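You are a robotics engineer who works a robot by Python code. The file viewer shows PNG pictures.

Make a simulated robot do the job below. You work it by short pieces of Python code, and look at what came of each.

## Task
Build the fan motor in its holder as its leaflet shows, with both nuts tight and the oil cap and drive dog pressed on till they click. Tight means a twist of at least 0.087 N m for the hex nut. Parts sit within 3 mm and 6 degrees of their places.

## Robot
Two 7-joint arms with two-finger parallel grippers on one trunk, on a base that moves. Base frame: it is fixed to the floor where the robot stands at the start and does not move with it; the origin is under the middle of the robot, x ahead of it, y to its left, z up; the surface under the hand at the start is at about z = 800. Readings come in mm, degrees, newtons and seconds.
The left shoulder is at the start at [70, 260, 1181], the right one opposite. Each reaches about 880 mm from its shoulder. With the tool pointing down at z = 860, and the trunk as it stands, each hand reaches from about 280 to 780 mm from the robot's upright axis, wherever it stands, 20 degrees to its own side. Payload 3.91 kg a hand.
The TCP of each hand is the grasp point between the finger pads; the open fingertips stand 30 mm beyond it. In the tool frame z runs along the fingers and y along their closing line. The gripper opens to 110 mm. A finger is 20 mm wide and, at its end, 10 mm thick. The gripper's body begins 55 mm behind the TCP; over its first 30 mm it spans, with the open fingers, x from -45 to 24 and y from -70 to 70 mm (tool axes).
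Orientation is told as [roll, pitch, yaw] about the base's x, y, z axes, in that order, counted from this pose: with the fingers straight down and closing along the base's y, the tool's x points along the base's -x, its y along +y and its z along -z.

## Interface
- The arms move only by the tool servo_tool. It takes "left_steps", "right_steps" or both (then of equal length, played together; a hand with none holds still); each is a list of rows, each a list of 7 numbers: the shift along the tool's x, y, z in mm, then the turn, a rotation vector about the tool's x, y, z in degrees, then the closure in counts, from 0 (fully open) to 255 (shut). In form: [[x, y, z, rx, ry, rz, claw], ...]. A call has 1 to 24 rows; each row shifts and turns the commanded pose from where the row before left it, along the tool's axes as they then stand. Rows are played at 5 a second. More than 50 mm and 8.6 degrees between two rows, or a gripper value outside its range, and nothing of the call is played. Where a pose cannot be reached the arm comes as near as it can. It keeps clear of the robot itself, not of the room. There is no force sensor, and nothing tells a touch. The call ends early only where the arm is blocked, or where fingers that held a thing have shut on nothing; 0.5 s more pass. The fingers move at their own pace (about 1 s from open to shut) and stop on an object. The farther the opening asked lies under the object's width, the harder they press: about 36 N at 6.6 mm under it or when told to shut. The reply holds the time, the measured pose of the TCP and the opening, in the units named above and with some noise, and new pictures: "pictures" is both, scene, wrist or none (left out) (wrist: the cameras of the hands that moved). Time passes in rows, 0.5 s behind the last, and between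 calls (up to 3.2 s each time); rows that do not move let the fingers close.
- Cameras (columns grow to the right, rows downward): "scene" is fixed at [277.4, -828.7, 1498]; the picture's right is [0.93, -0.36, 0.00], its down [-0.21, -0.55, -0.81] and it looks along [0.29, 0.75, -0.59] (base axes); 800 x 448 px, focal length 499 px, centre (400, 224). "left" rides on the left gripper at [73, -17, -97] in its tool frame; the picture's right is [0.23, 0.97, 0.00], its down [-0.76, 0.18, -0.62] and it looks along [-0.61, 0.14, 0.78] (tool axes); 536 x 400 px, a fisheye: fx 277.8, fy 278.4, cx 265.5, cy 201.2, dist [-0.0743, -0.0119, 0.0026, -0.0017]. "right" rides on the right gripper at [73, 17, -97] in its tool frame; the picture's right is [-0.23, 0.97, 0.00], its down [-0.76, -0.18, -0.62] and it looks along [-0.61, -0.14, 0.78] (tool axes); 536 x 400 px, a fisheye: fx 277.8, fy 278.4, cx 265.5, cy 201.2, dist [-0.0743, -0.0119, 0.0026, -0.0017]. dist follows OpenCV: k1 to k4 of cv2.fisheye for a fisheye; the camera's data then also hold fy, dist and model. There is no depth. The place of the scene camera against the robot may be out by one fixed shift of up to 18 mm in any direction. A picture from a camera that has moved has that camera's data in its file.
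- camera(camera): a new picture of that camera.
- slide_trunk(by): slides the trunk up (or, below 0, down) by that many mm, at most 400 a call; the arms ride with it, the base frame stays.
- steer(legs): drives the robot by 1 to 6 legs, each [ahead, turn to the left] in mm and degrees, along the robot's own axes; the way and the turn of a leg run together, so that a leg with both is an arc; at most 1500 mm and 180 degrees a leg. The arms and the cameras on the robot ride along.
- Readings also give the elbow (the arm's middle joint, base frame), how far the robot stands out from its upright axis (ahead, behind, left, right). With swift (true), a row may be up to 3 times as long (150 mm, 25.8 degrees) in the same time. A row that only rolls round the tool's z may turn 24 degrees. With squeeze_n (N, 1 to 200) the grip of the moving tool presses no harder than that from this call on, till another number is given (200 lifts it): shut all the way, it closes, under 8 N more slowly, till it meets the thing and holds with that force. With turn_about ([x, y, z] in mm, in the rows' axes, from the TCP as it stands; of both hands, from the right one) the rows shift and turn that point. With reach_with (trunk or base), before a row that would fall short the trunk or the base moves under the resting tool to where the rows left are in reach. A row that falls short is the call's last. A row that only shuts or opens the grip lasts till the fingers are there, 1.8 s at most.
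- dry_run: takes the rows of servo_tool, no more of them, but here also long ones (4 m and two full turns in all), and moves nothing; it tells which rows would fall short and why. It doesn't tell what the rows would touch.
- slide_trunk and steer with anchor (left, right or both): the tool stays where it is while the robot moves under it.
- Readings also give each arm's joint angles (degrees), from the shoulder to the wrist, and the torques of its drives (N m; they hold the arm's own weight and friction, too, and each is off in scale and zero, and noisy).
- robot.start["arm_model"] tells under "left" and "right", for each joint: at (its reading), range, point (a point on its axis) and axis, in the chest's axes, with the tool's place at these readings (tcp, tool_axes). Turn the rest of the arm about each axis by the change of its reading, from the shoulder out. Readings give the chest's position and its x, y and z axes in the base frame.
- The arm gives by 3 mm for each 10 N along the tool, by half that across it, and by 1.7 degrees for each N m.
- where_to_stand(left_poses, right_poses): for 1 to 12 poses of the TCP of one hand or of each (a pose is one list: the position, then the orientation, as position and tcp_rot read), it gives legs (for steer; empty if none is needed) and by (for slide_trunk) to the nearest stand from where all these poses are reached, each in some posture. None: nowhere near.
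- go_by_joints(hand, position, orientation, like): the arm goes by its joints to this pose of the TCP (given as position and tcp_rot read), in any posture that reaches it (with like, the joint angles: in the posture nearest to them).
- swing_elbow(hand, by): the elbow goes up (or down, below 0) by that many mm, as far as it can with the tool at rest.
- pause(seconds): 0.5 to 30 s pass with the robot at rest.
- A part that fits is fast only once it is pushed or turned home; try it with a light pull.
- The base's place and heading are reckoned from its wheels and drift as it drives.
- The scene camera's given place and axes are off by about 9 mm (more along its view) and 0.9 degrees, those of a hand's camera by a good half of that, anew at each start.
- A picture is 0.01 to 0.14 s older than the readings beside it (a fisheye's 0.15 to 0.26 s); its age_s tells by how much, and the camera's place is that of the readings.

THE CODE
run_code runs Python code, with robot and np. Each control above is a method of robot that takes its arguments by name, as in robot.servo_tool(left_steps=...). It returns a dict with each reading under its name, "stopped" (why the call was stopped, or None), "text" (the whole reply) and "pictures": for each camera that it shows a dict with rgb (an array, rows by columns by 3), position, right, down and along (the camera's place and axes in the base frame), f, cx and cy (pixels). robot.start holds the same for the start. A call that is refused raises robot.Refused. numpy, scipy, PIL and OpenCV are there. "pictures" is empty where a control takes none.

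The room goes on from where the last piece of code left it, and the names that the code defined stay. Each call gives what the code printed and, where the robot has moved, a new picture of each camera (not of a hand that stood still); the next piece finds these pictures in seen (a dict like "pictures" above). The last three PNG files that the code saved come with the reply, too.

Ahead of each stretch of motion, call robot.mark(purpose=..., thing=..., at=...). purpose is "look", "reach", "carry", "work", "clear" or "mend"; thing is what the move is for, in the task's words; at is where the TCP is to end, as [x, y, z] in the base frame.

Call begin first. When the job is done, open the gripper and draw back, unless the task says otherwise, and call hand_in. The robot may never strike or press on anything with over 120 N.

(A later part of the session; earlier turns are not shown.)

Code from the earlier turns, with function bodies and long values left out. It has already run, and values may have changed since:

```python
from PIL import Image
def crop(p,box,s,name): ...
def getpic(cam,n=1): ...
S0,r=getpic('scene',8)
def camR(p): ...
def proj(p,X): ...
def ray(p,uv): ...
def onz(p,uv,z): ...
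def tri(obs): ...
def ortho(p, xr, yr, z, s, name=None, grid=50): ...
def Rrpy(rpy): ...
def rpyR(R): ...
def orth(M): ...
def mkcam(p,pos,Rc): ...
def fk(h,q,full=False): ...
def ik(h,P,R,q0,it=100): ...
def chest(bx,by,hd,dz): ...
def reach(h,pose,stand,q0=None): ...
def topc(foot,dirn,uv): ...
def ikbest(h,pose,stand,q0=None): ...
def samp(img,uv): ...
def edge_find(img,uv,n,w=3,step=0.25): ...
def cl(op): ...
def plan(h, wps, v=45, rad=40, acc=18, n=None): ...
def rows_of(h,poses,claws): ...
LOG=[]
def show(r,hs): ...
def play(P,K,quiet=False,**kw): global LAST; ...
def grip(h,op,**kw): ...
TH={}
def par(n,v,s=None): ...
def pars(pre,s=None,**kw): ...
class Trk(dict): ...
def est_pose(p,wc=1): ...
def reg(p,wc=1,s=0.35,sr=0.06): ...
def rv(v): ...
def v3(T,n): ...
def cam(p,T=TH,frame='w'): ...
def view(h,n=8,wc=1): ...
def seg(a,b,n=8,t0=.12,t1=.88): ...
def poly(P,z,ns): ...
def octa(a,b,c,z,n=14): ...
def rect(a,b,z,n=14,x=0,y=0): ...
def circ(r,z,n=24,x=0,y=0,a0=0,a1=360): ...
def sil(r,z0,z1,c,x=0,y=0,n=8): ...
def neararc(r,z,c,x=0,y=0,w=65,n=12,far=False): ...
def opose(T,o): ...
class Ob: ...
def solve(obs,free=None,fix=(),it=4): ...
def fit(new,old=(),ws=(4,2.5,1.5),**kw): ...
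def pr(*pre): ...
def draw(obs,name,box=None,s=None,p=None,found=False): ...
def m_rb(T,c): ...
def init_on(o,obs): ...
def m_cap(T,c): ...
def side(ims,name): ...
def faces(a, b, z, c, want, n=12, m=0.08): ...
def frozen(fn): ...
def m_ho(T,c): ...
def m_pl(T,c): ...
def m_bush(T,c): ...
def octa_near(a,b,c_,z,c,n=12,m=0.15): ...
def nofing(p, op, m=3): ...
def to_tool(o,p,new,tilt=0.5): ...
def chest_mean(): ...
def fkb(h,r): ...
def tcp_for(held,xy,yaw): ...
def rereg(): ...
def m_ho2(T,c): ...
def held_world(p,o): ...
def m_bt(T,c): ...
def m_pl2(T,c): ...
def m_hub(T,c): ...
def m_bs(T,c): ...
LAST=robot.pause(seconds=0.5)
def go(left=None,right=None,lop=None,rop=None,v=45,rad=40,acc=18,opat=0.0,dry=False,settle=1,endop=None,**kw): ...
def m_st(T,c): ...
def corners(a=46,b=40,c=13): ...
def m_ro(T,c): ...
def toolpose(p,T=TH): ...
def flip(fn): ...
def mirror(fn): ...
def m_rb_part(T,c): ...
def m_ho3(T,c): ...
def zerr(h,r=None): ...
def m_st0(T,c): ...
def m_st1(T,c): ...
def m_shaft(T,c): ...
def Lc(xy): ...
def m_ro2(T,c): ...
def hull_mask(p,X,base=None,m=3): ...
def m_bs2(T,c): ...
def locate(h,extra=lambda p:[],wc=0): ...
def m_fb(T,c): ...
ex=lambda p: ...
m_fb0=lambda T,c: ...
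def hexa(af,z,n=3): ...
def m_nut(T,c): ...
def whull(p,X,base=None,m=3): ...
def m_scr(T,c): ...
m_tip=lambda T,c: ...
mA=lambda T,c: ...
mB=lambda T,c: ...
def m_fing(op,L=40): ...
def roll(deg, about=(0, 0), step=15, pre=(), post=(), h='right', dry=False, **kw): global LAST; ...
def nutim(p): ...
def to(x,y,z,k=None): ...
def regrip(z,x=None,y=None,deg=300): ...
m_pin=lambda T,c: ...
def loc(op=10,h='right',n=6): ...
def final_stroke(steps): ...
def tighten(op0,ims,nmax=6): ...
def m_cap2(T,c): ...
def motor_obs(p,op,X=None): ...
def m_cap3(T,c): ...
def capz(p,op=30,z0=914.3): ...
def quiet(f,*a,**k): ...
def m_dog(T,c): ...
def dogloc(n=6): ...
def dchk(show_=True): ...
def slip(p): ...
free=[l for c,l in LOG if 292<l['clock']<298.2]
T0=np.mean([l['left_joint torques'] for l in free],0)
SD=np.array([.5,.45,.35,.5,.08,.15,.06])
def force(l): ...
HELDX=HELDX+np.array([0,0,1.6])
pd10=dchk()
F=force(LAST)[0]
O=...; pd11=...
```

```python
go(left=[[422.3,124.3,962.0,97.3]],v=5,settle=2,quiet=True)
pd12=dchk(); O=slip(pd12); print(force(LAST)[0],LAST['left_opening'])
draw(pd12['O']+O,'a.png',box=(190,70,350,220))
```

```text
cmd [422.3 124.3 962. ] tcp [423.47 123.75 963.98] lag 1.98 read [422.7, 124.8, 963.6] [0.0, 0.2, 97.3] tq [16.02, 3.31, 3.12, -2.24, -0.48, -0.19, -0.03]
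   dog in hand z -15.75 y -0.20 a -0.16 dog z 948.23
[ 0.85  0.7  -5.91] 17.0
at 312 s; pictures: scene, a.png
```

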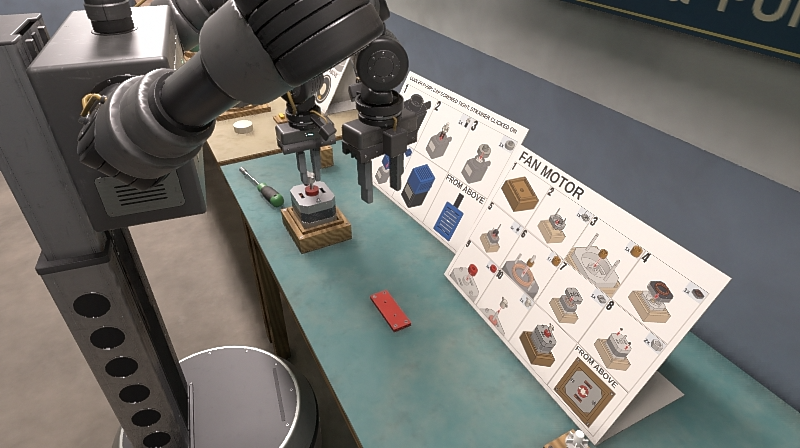

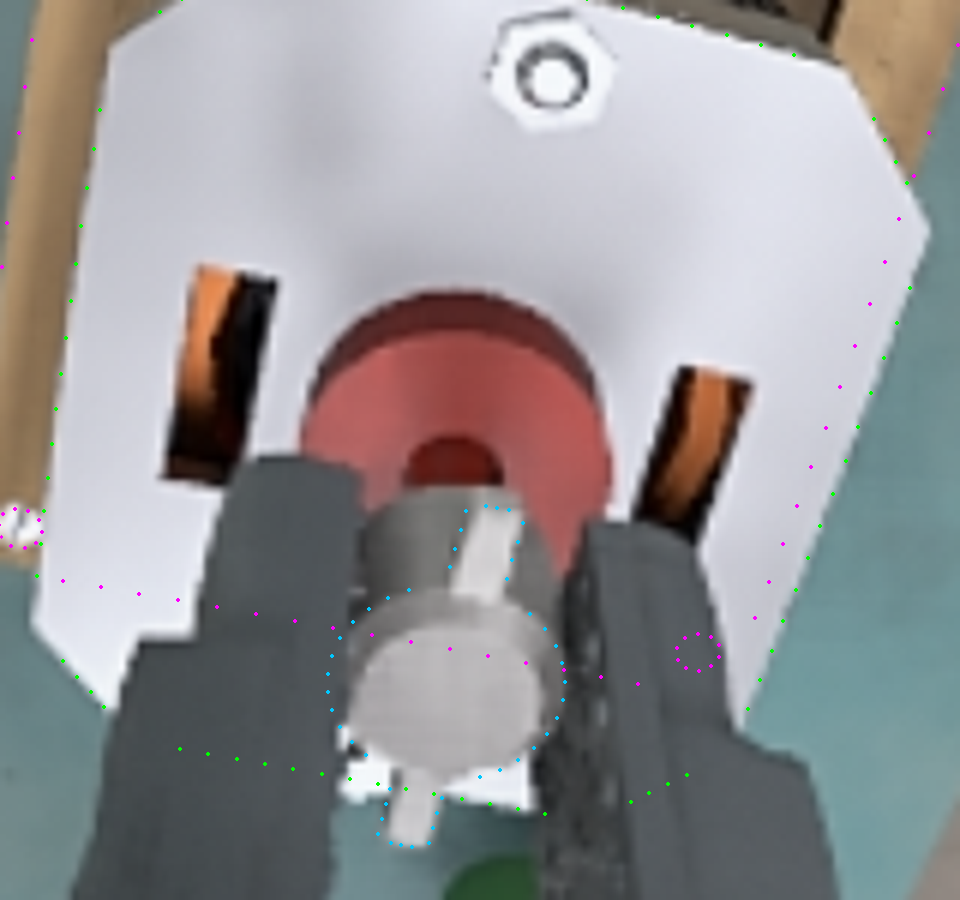

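```python
go(left=[[422.3,124.2,964.9,97.3]],v=3,settle=2,quiet=True)
pd13=dchk(); O=slip(pd13); print(force(LAST)[0],LAST['left_opening'])
draw(pd13['O']+O,'a.png',box=(190,70,350,220))
```

```text
cmd [422.3 124.2 964.9] tcp [423.53 123.68 964.65] lag -0.25 read [423.0, 124.0, 963.9] [0.0, 0.0, 97.3] tq [19.5, 3.35, 5.47, -4.4, -0.32, -0.06, -0.03]
   dog in hand z -15.81 y -0.21 a -0.14 dog z 948.83
[0.57 0.13 5.11] 17.0
at 313 s; pictures: scene, a.png
```

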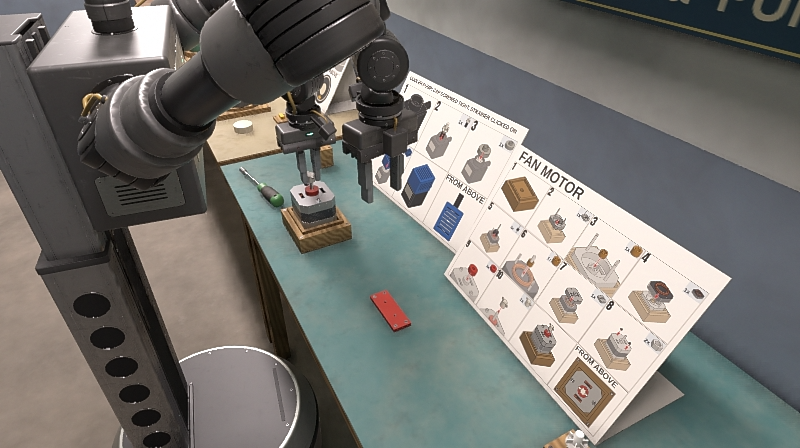

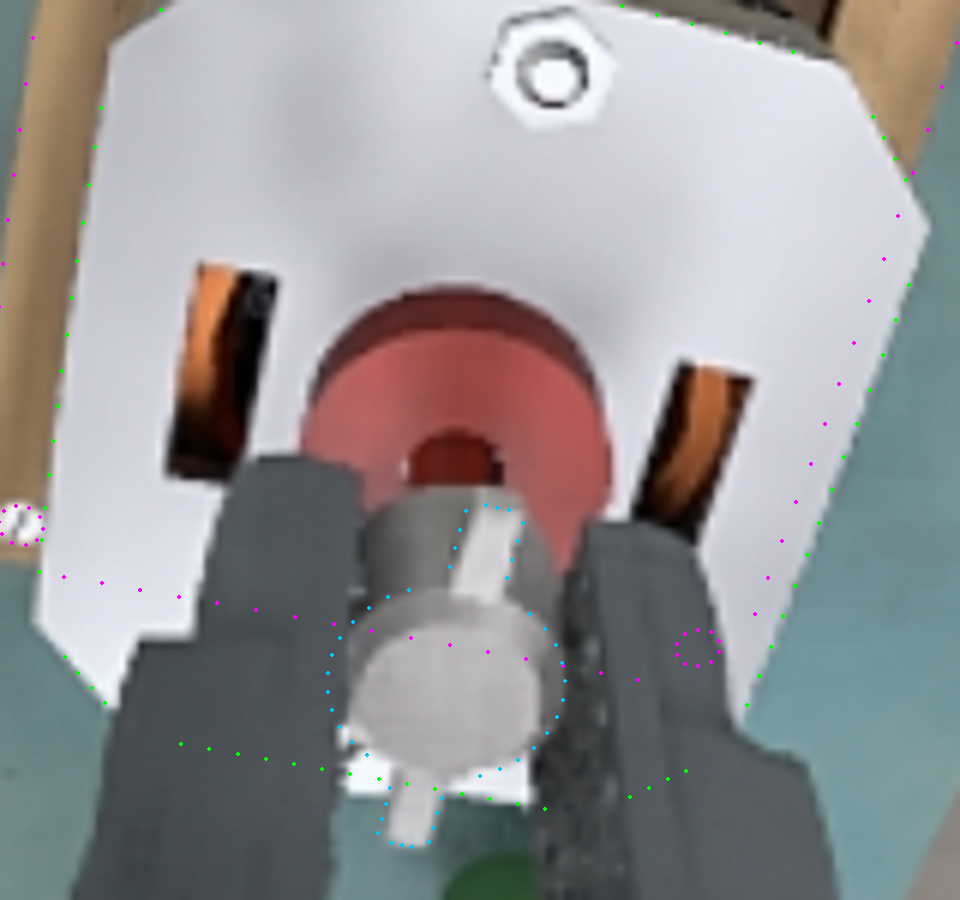

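```python
for i in range(3):
    r=robot.pause(seconds=0.5); LAST=r; print(r['clock'],force(r)[0],r['left_position'],r['left_joint torques'])
pd13=dchk(); O=slip(pd13)
```

```text
313.0 [ 0.71 -0.37  5.21] [423.0, 124.0, 963.9] [18.67, 4.31, 5.88, -4.27, -0.24, -0.2, 0.0]
313.5 [ 0.58 -0.03  3.14] [423.0, 123.9, 963.9] [18.64, 3.82, 5.1, -3.97, -0.27, -0.12, 0.04]
314.0 [ 0.72 -0.12  3.23] [423.0, 123.9, 963.9] [18.87, 3.81, 5.05, -3.93, -0.27, -0.17, 0.02]
cmd [422.3 124.2 964.9] tcp [423.55 123.53 964.99] lag 0.09 read [423.0, 123.9, 963.9] [0.0, 0.0, 97.3] tq [18.87, 3.81, 5.05, -3.93, -0.27, -0.17, 0.02]
   dog in hand z -15.81 y -0.19 a -0.40 dog z 949.18
at 314 s; pictures: scene
```

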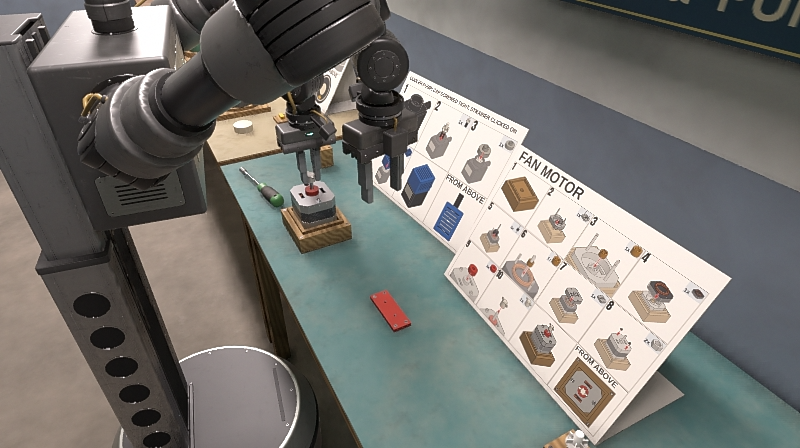

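```python
go(left=[[422.3,124.2,965.4,97.3]],v=3,settle=1,quiet=True)
print(force(LAST)[0],LAST['left_position'])
for i in range(2):
    r=robot.pause(seconds=0.5); LAST=r; print(r['clock'],force(r)[0],r['left_position'],r['left_joint torques'])
pd14=dchk(); O=slip(pd14)
```

```text
[-0.85  0.64  5.9 ] [422.5, 124.1, 963.8]
315.0 [-0.59  0.67  2.9 ] [422.5, 124.1, 963.8] [17.54, 3.98, 5.39, -3.21, -0.23, 0.13, 0.06]
315.5 [-0.24  0.61  3.85] [422.6, 123.9, 963.8] [17.96, 4.52, 5.36, -3.3, -0.26, 0.06, 0.02]
cmd [422.3 124.2 965.4] tcp [422.96 123.74 964.81] lag -0.59 read [422.6, 123.9, 963.8] [0.0, 0.1, 97.3] tq [17.96, 4.52, 5.36, -3.3, -0.26, 0.06, 0.02]
   dog in hand z -15.78 y -0.22 a -0.21 dog z 949.03
at 316 s; pictures: scene
```

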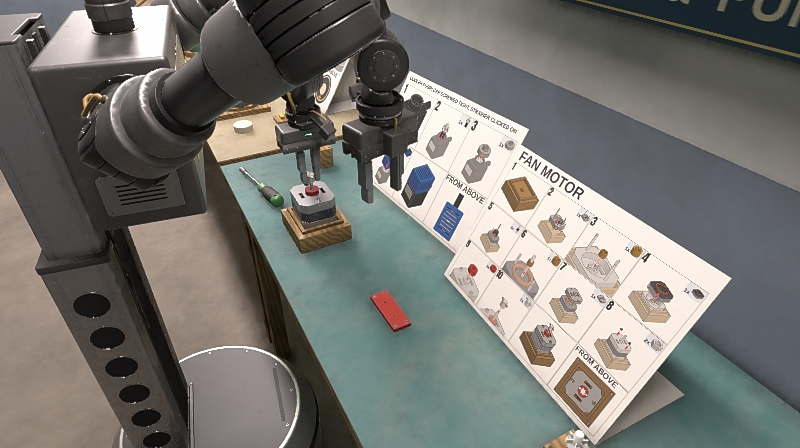

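```python
robot.mark(purpose='clear',thing='drive dog',at=[470.0,250.0,1060.0])
go(left=[[422.3,124.2,963.3,97.3]],v=3,settle=1,quiet=True)
grip('left',40)
p=view('left',n=8,wc=0); p['wc']=0; pars(p['id']+'.d',0.7,x=0,y=0,z=0); pars(p['id']+'.r',0.08,x=0,y=0); par(p['id']+'.rz',0,0.5)
O=motor_obs(p,40); fit(O,ws=(4,2.5,1.5),free=[p['id']+'.']); p['O']=O; pd15=p
pars('dw.',0.3,x=423.05,y=123.3); par('dw.z',948.5,3); par('dw.a',97.2)
Od=[Ob(p,'dw',m_dog,keep=nofing(p,40,1),gmin=3)]; fit(Od,free=['dw']); pr('dw')
draw(O+Od,'a.png',box=(180,70,360,230))
```

```text
left cmd [422.3 124.2 963.3   0.    0.   97.3] read [423.4, 125.5, 964.2] [0.1, 0.2, 97.3] fk [422.52 125.12 964.04] op 39.8 
   q [120.0, -7.1, -110.9, 123.6, -53.3, 12.1, -42.6] tq [18.48, 3.22, 5.27, -3.37, -0.19, 0.03, 0.07]
   t 316.8 stopped None chest [85.4, 139.3, 1181.7] [-691.0, 249.0]
rms [('L65', 'fb4', 45, 0.21), ('L65', 'ho', 42, 0.24)]
rms [('L65', 'dw', 39, 0.41)]
dw.x=423.13(0.09) dw.y=123.87(0.20) dw.z=948.12(0.32) dw.a=96.31(0.29)
at 317 s; pictures: scene, left, a.png
```

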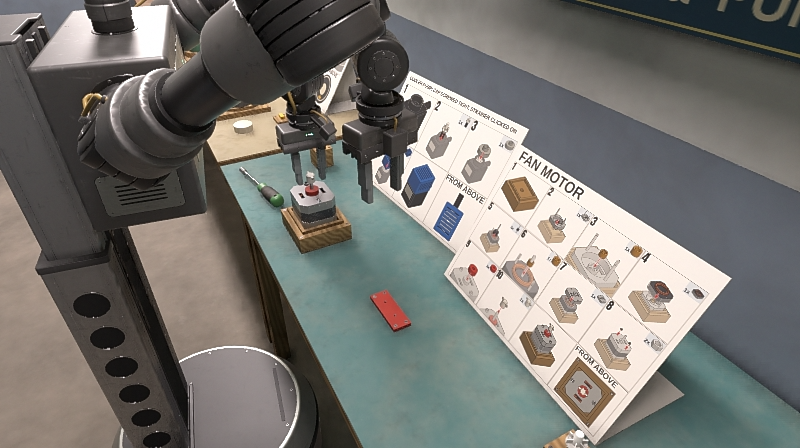

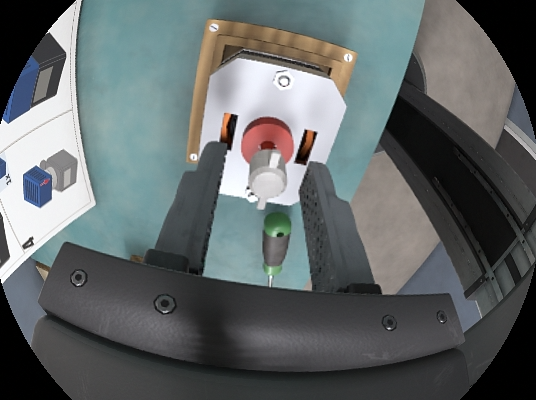

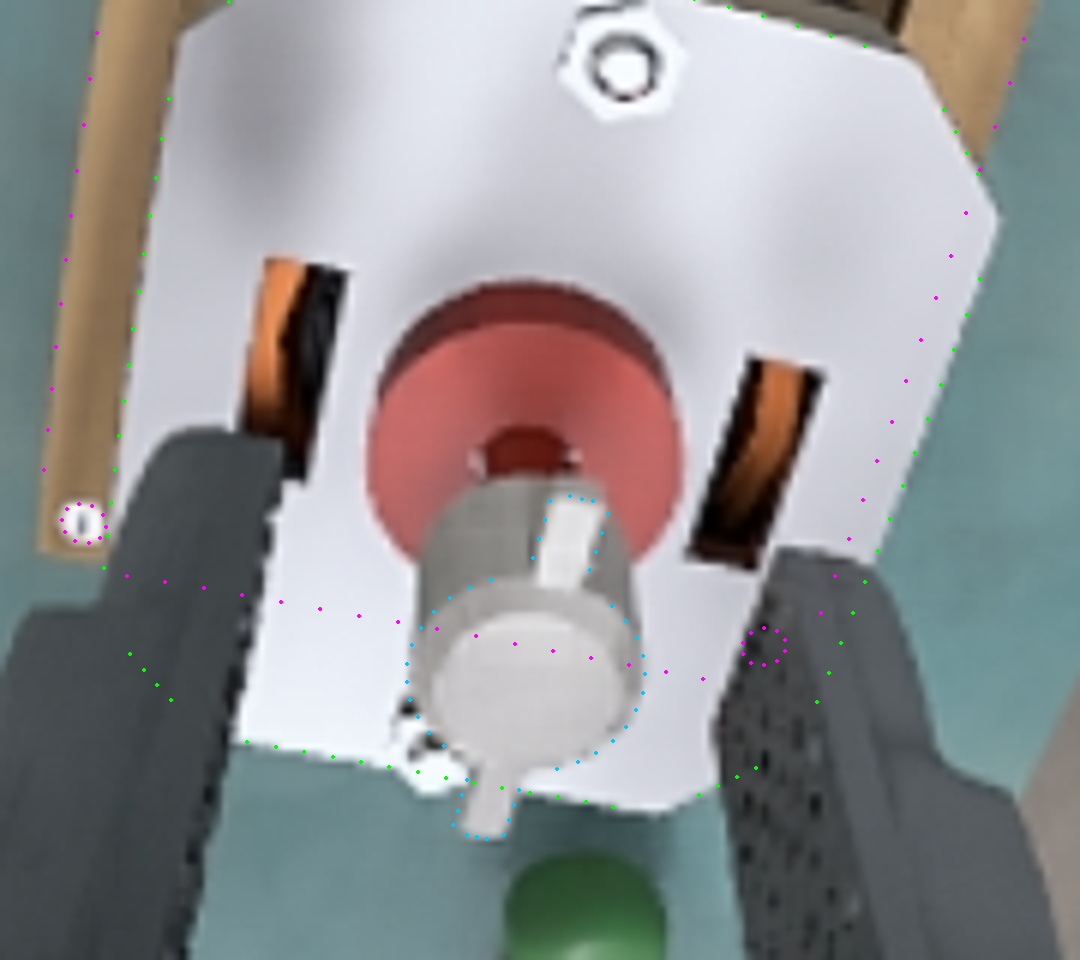

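```python
W=[[422.5,124.2,1020,97.3],[455,150,1085,97.3]]
go(left=W,dry=True)
robot.mark(purpose='clear',thing='drive dog',at=[455.0,150.0,1085.0])
go(left=W,settle=2)
HELDX=None
p=loc(40,'left',8); pd16=p
Od=[Ob(p,'dw',m_dog,keep=nofing(p,40,1),gmin=3)]; pars('dw.',0.3,x=423.05,y=123.3); fit(Od,free=['dw']); pr('dw')
im=capz(p,40)
crop(p,(190,10,360,170),6,'a.png')
S,_=getpic('scene',8); crop(S,(265,150,370,265),9,'s.png')
side([Image.fromarray(np.asarray(S0['rgb']).astype(np.uint8)),Image.fromarray(S['rgb'])],'c.png')
```

```text
6 every row is in reach
left cmd [ 455.   150.  1085.     0.     0.    97.3] read [455.9, 149.9, 1085.8] [0.1, 0.2, 97.3] fk [ 455.51  149.36 1085.48] op 39.8 
   q [133.1, 3.1, -105.1, 119.5, -56.4, 31.1, -51.6] tq [17.8, 3.16, 5.14, -6.2, -0.27, 0.09, -0.01]
   t 318.5 stopped None chest [85.6, 140.9, 1181.7] [-691.0, 249.0]
rms [('L66', 'fb4', 72, 0.16), ('L66', 'ho', 34, 0.33)]
rms [('L66', 'dw', 44, 0.3)]
dw.x=422.98(0.20) dw.y=123.64(0.17) dw.z=948.47(0.79) dw.a=95.41(0.51)
rms [('L66', 'cw', 31, 0.43)]
cw.x=422.90(0.05) cw.y=123.32(0.05) cw.z=914.67(0.55)
tcp [ 455.64  148.77 1085.09]
at 319 s; pictures: scene, left, a.png, s.png, c.png
```

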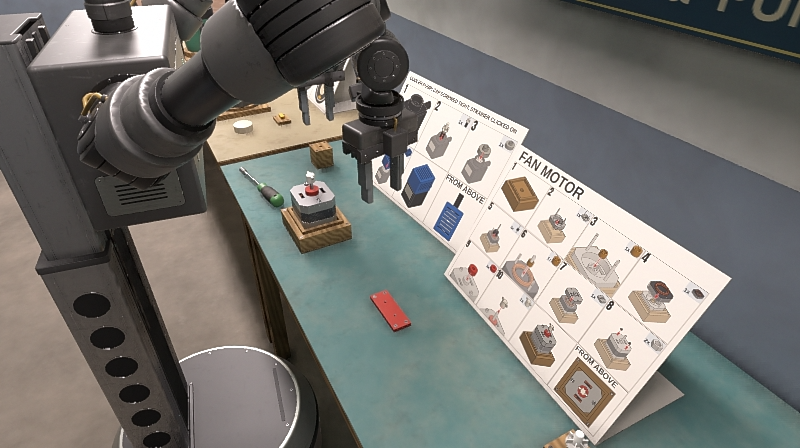

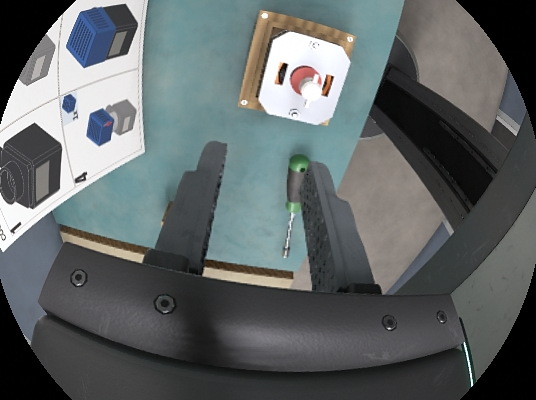

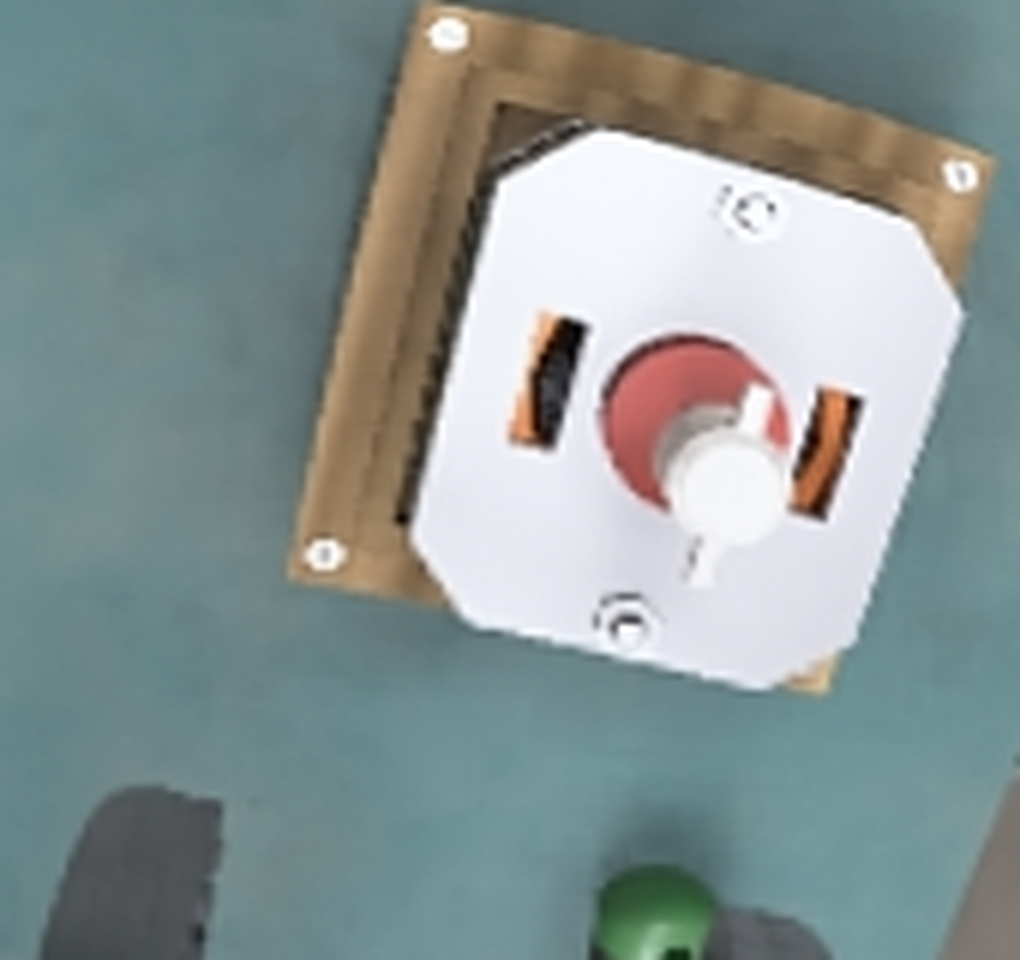

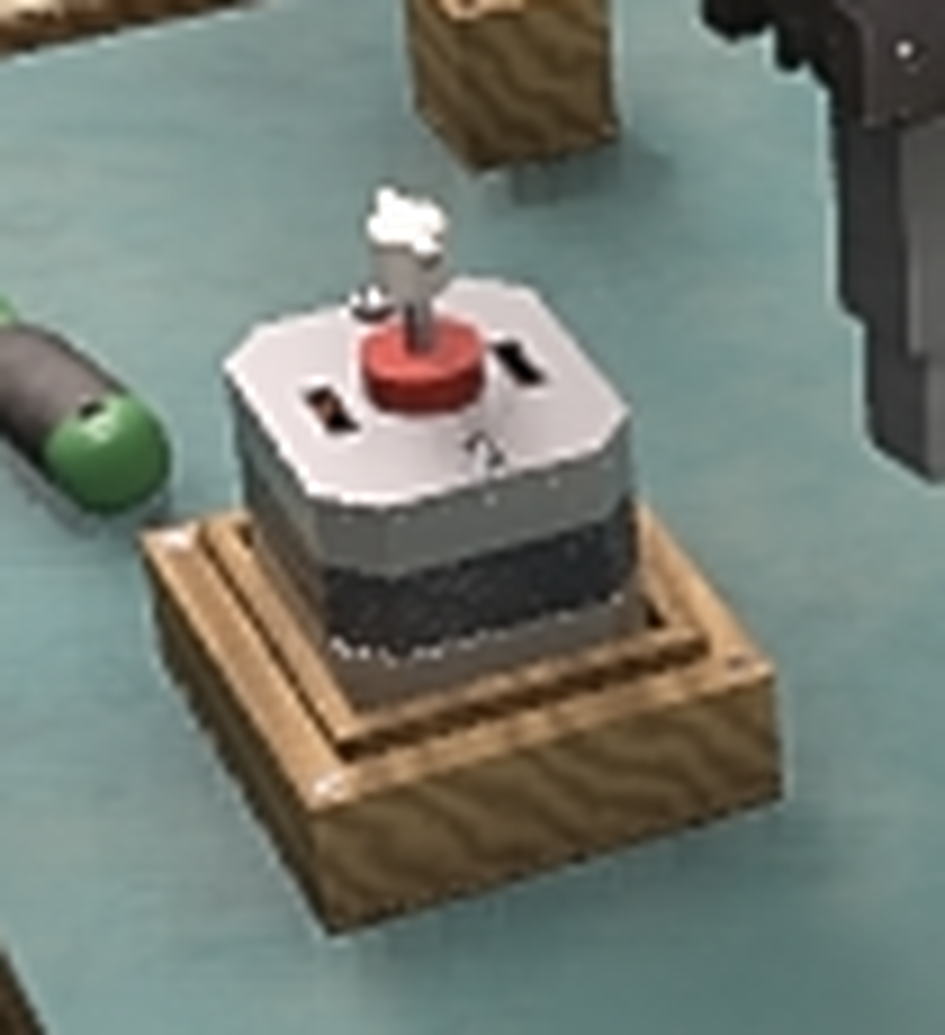

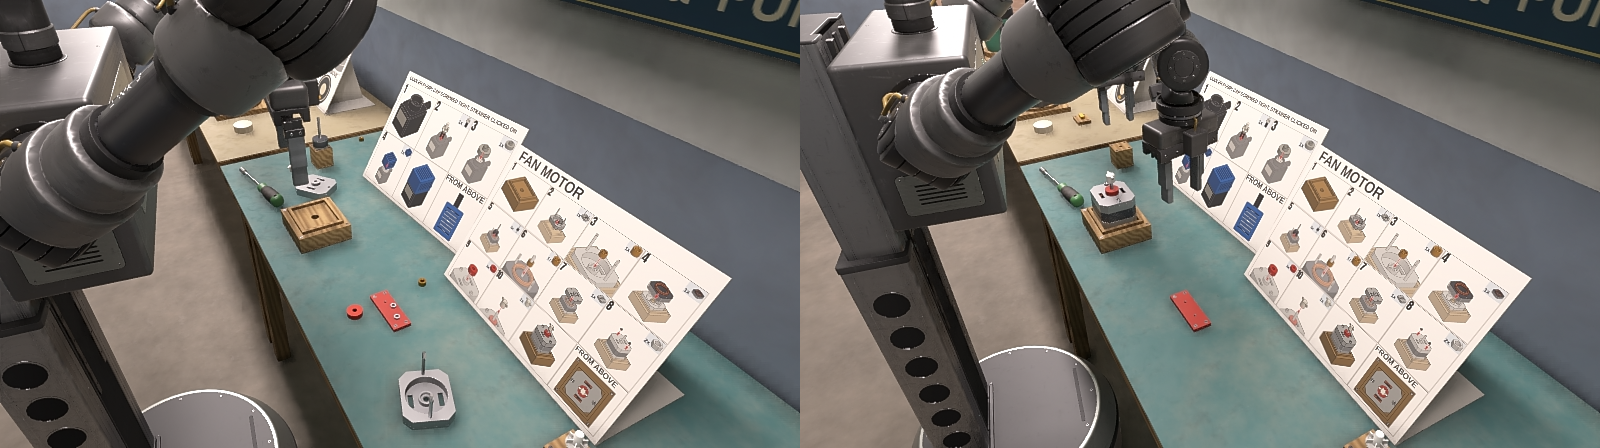

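```python
LAST=robot.pause(seconds=3)
p=loc(40,'left',8)
Od=[Ob(p,'dw',m_dog,keep=nofing(p,40,1),gmin=3)]; pars('dw.',0.3,x=423.05,y=123.3); fit(Od,free=['dw']); pr('dw','fb4')
im=capz(p,40)
draw(Od+p['O'],'a.png',box=(235,10,360,135))
```

```text
rms [('L67', 'fb4', 72, 0.16), ('L67', 'ho', 33, 0.32)]
rms [('L67', 'dw', 42, 0.46)]
dw.x=422.87(0.21) dw.y=123.59(0.18) dw.z=947.76(0.83) dw.a=95.69(0.50)
fb4.x=423.01(0.12) fb4.y=123.31(0.16) fb4.a=97.46(0.21) fb4.z=903.28(0.18)
rms [('L67', 'cw', 32, 0.53)]
cw.x=422.90(0.05) cw.y=123.31(0.05) cw.z=913.85(0.63)
tcp [ 456.08  149.   1085.47]
at 322 s; pictures: scene, a.png
```

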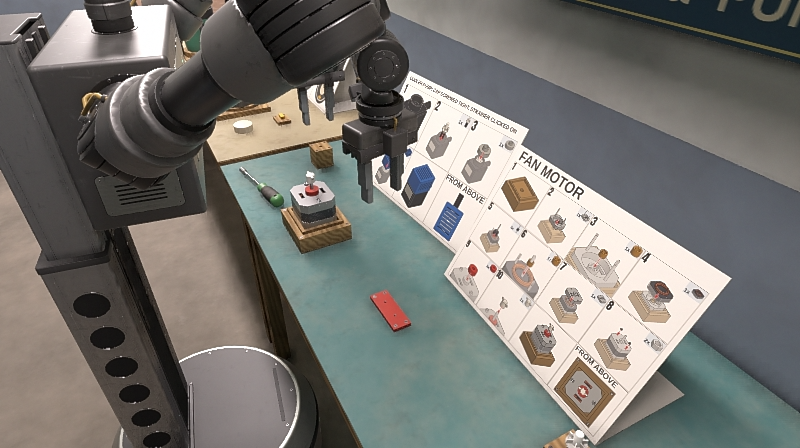

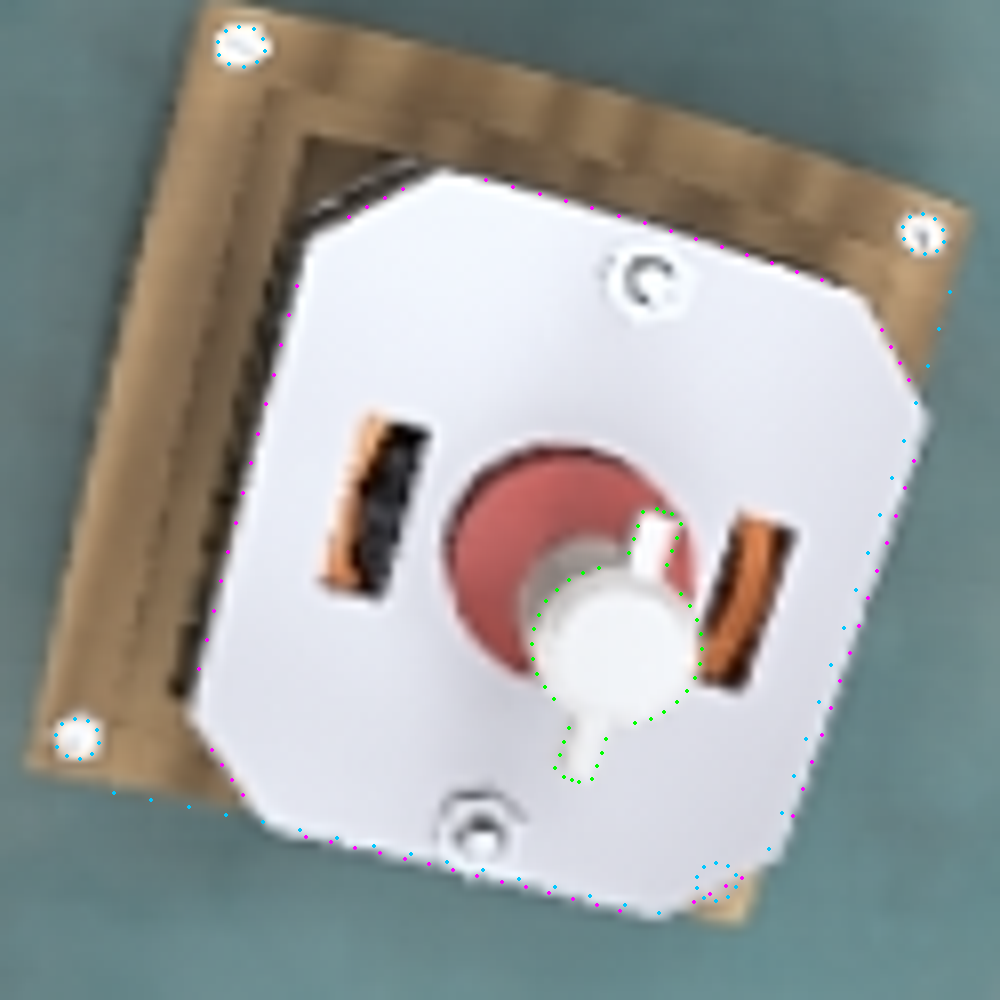

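Request:
hand_in()

```text
Handed in.
```

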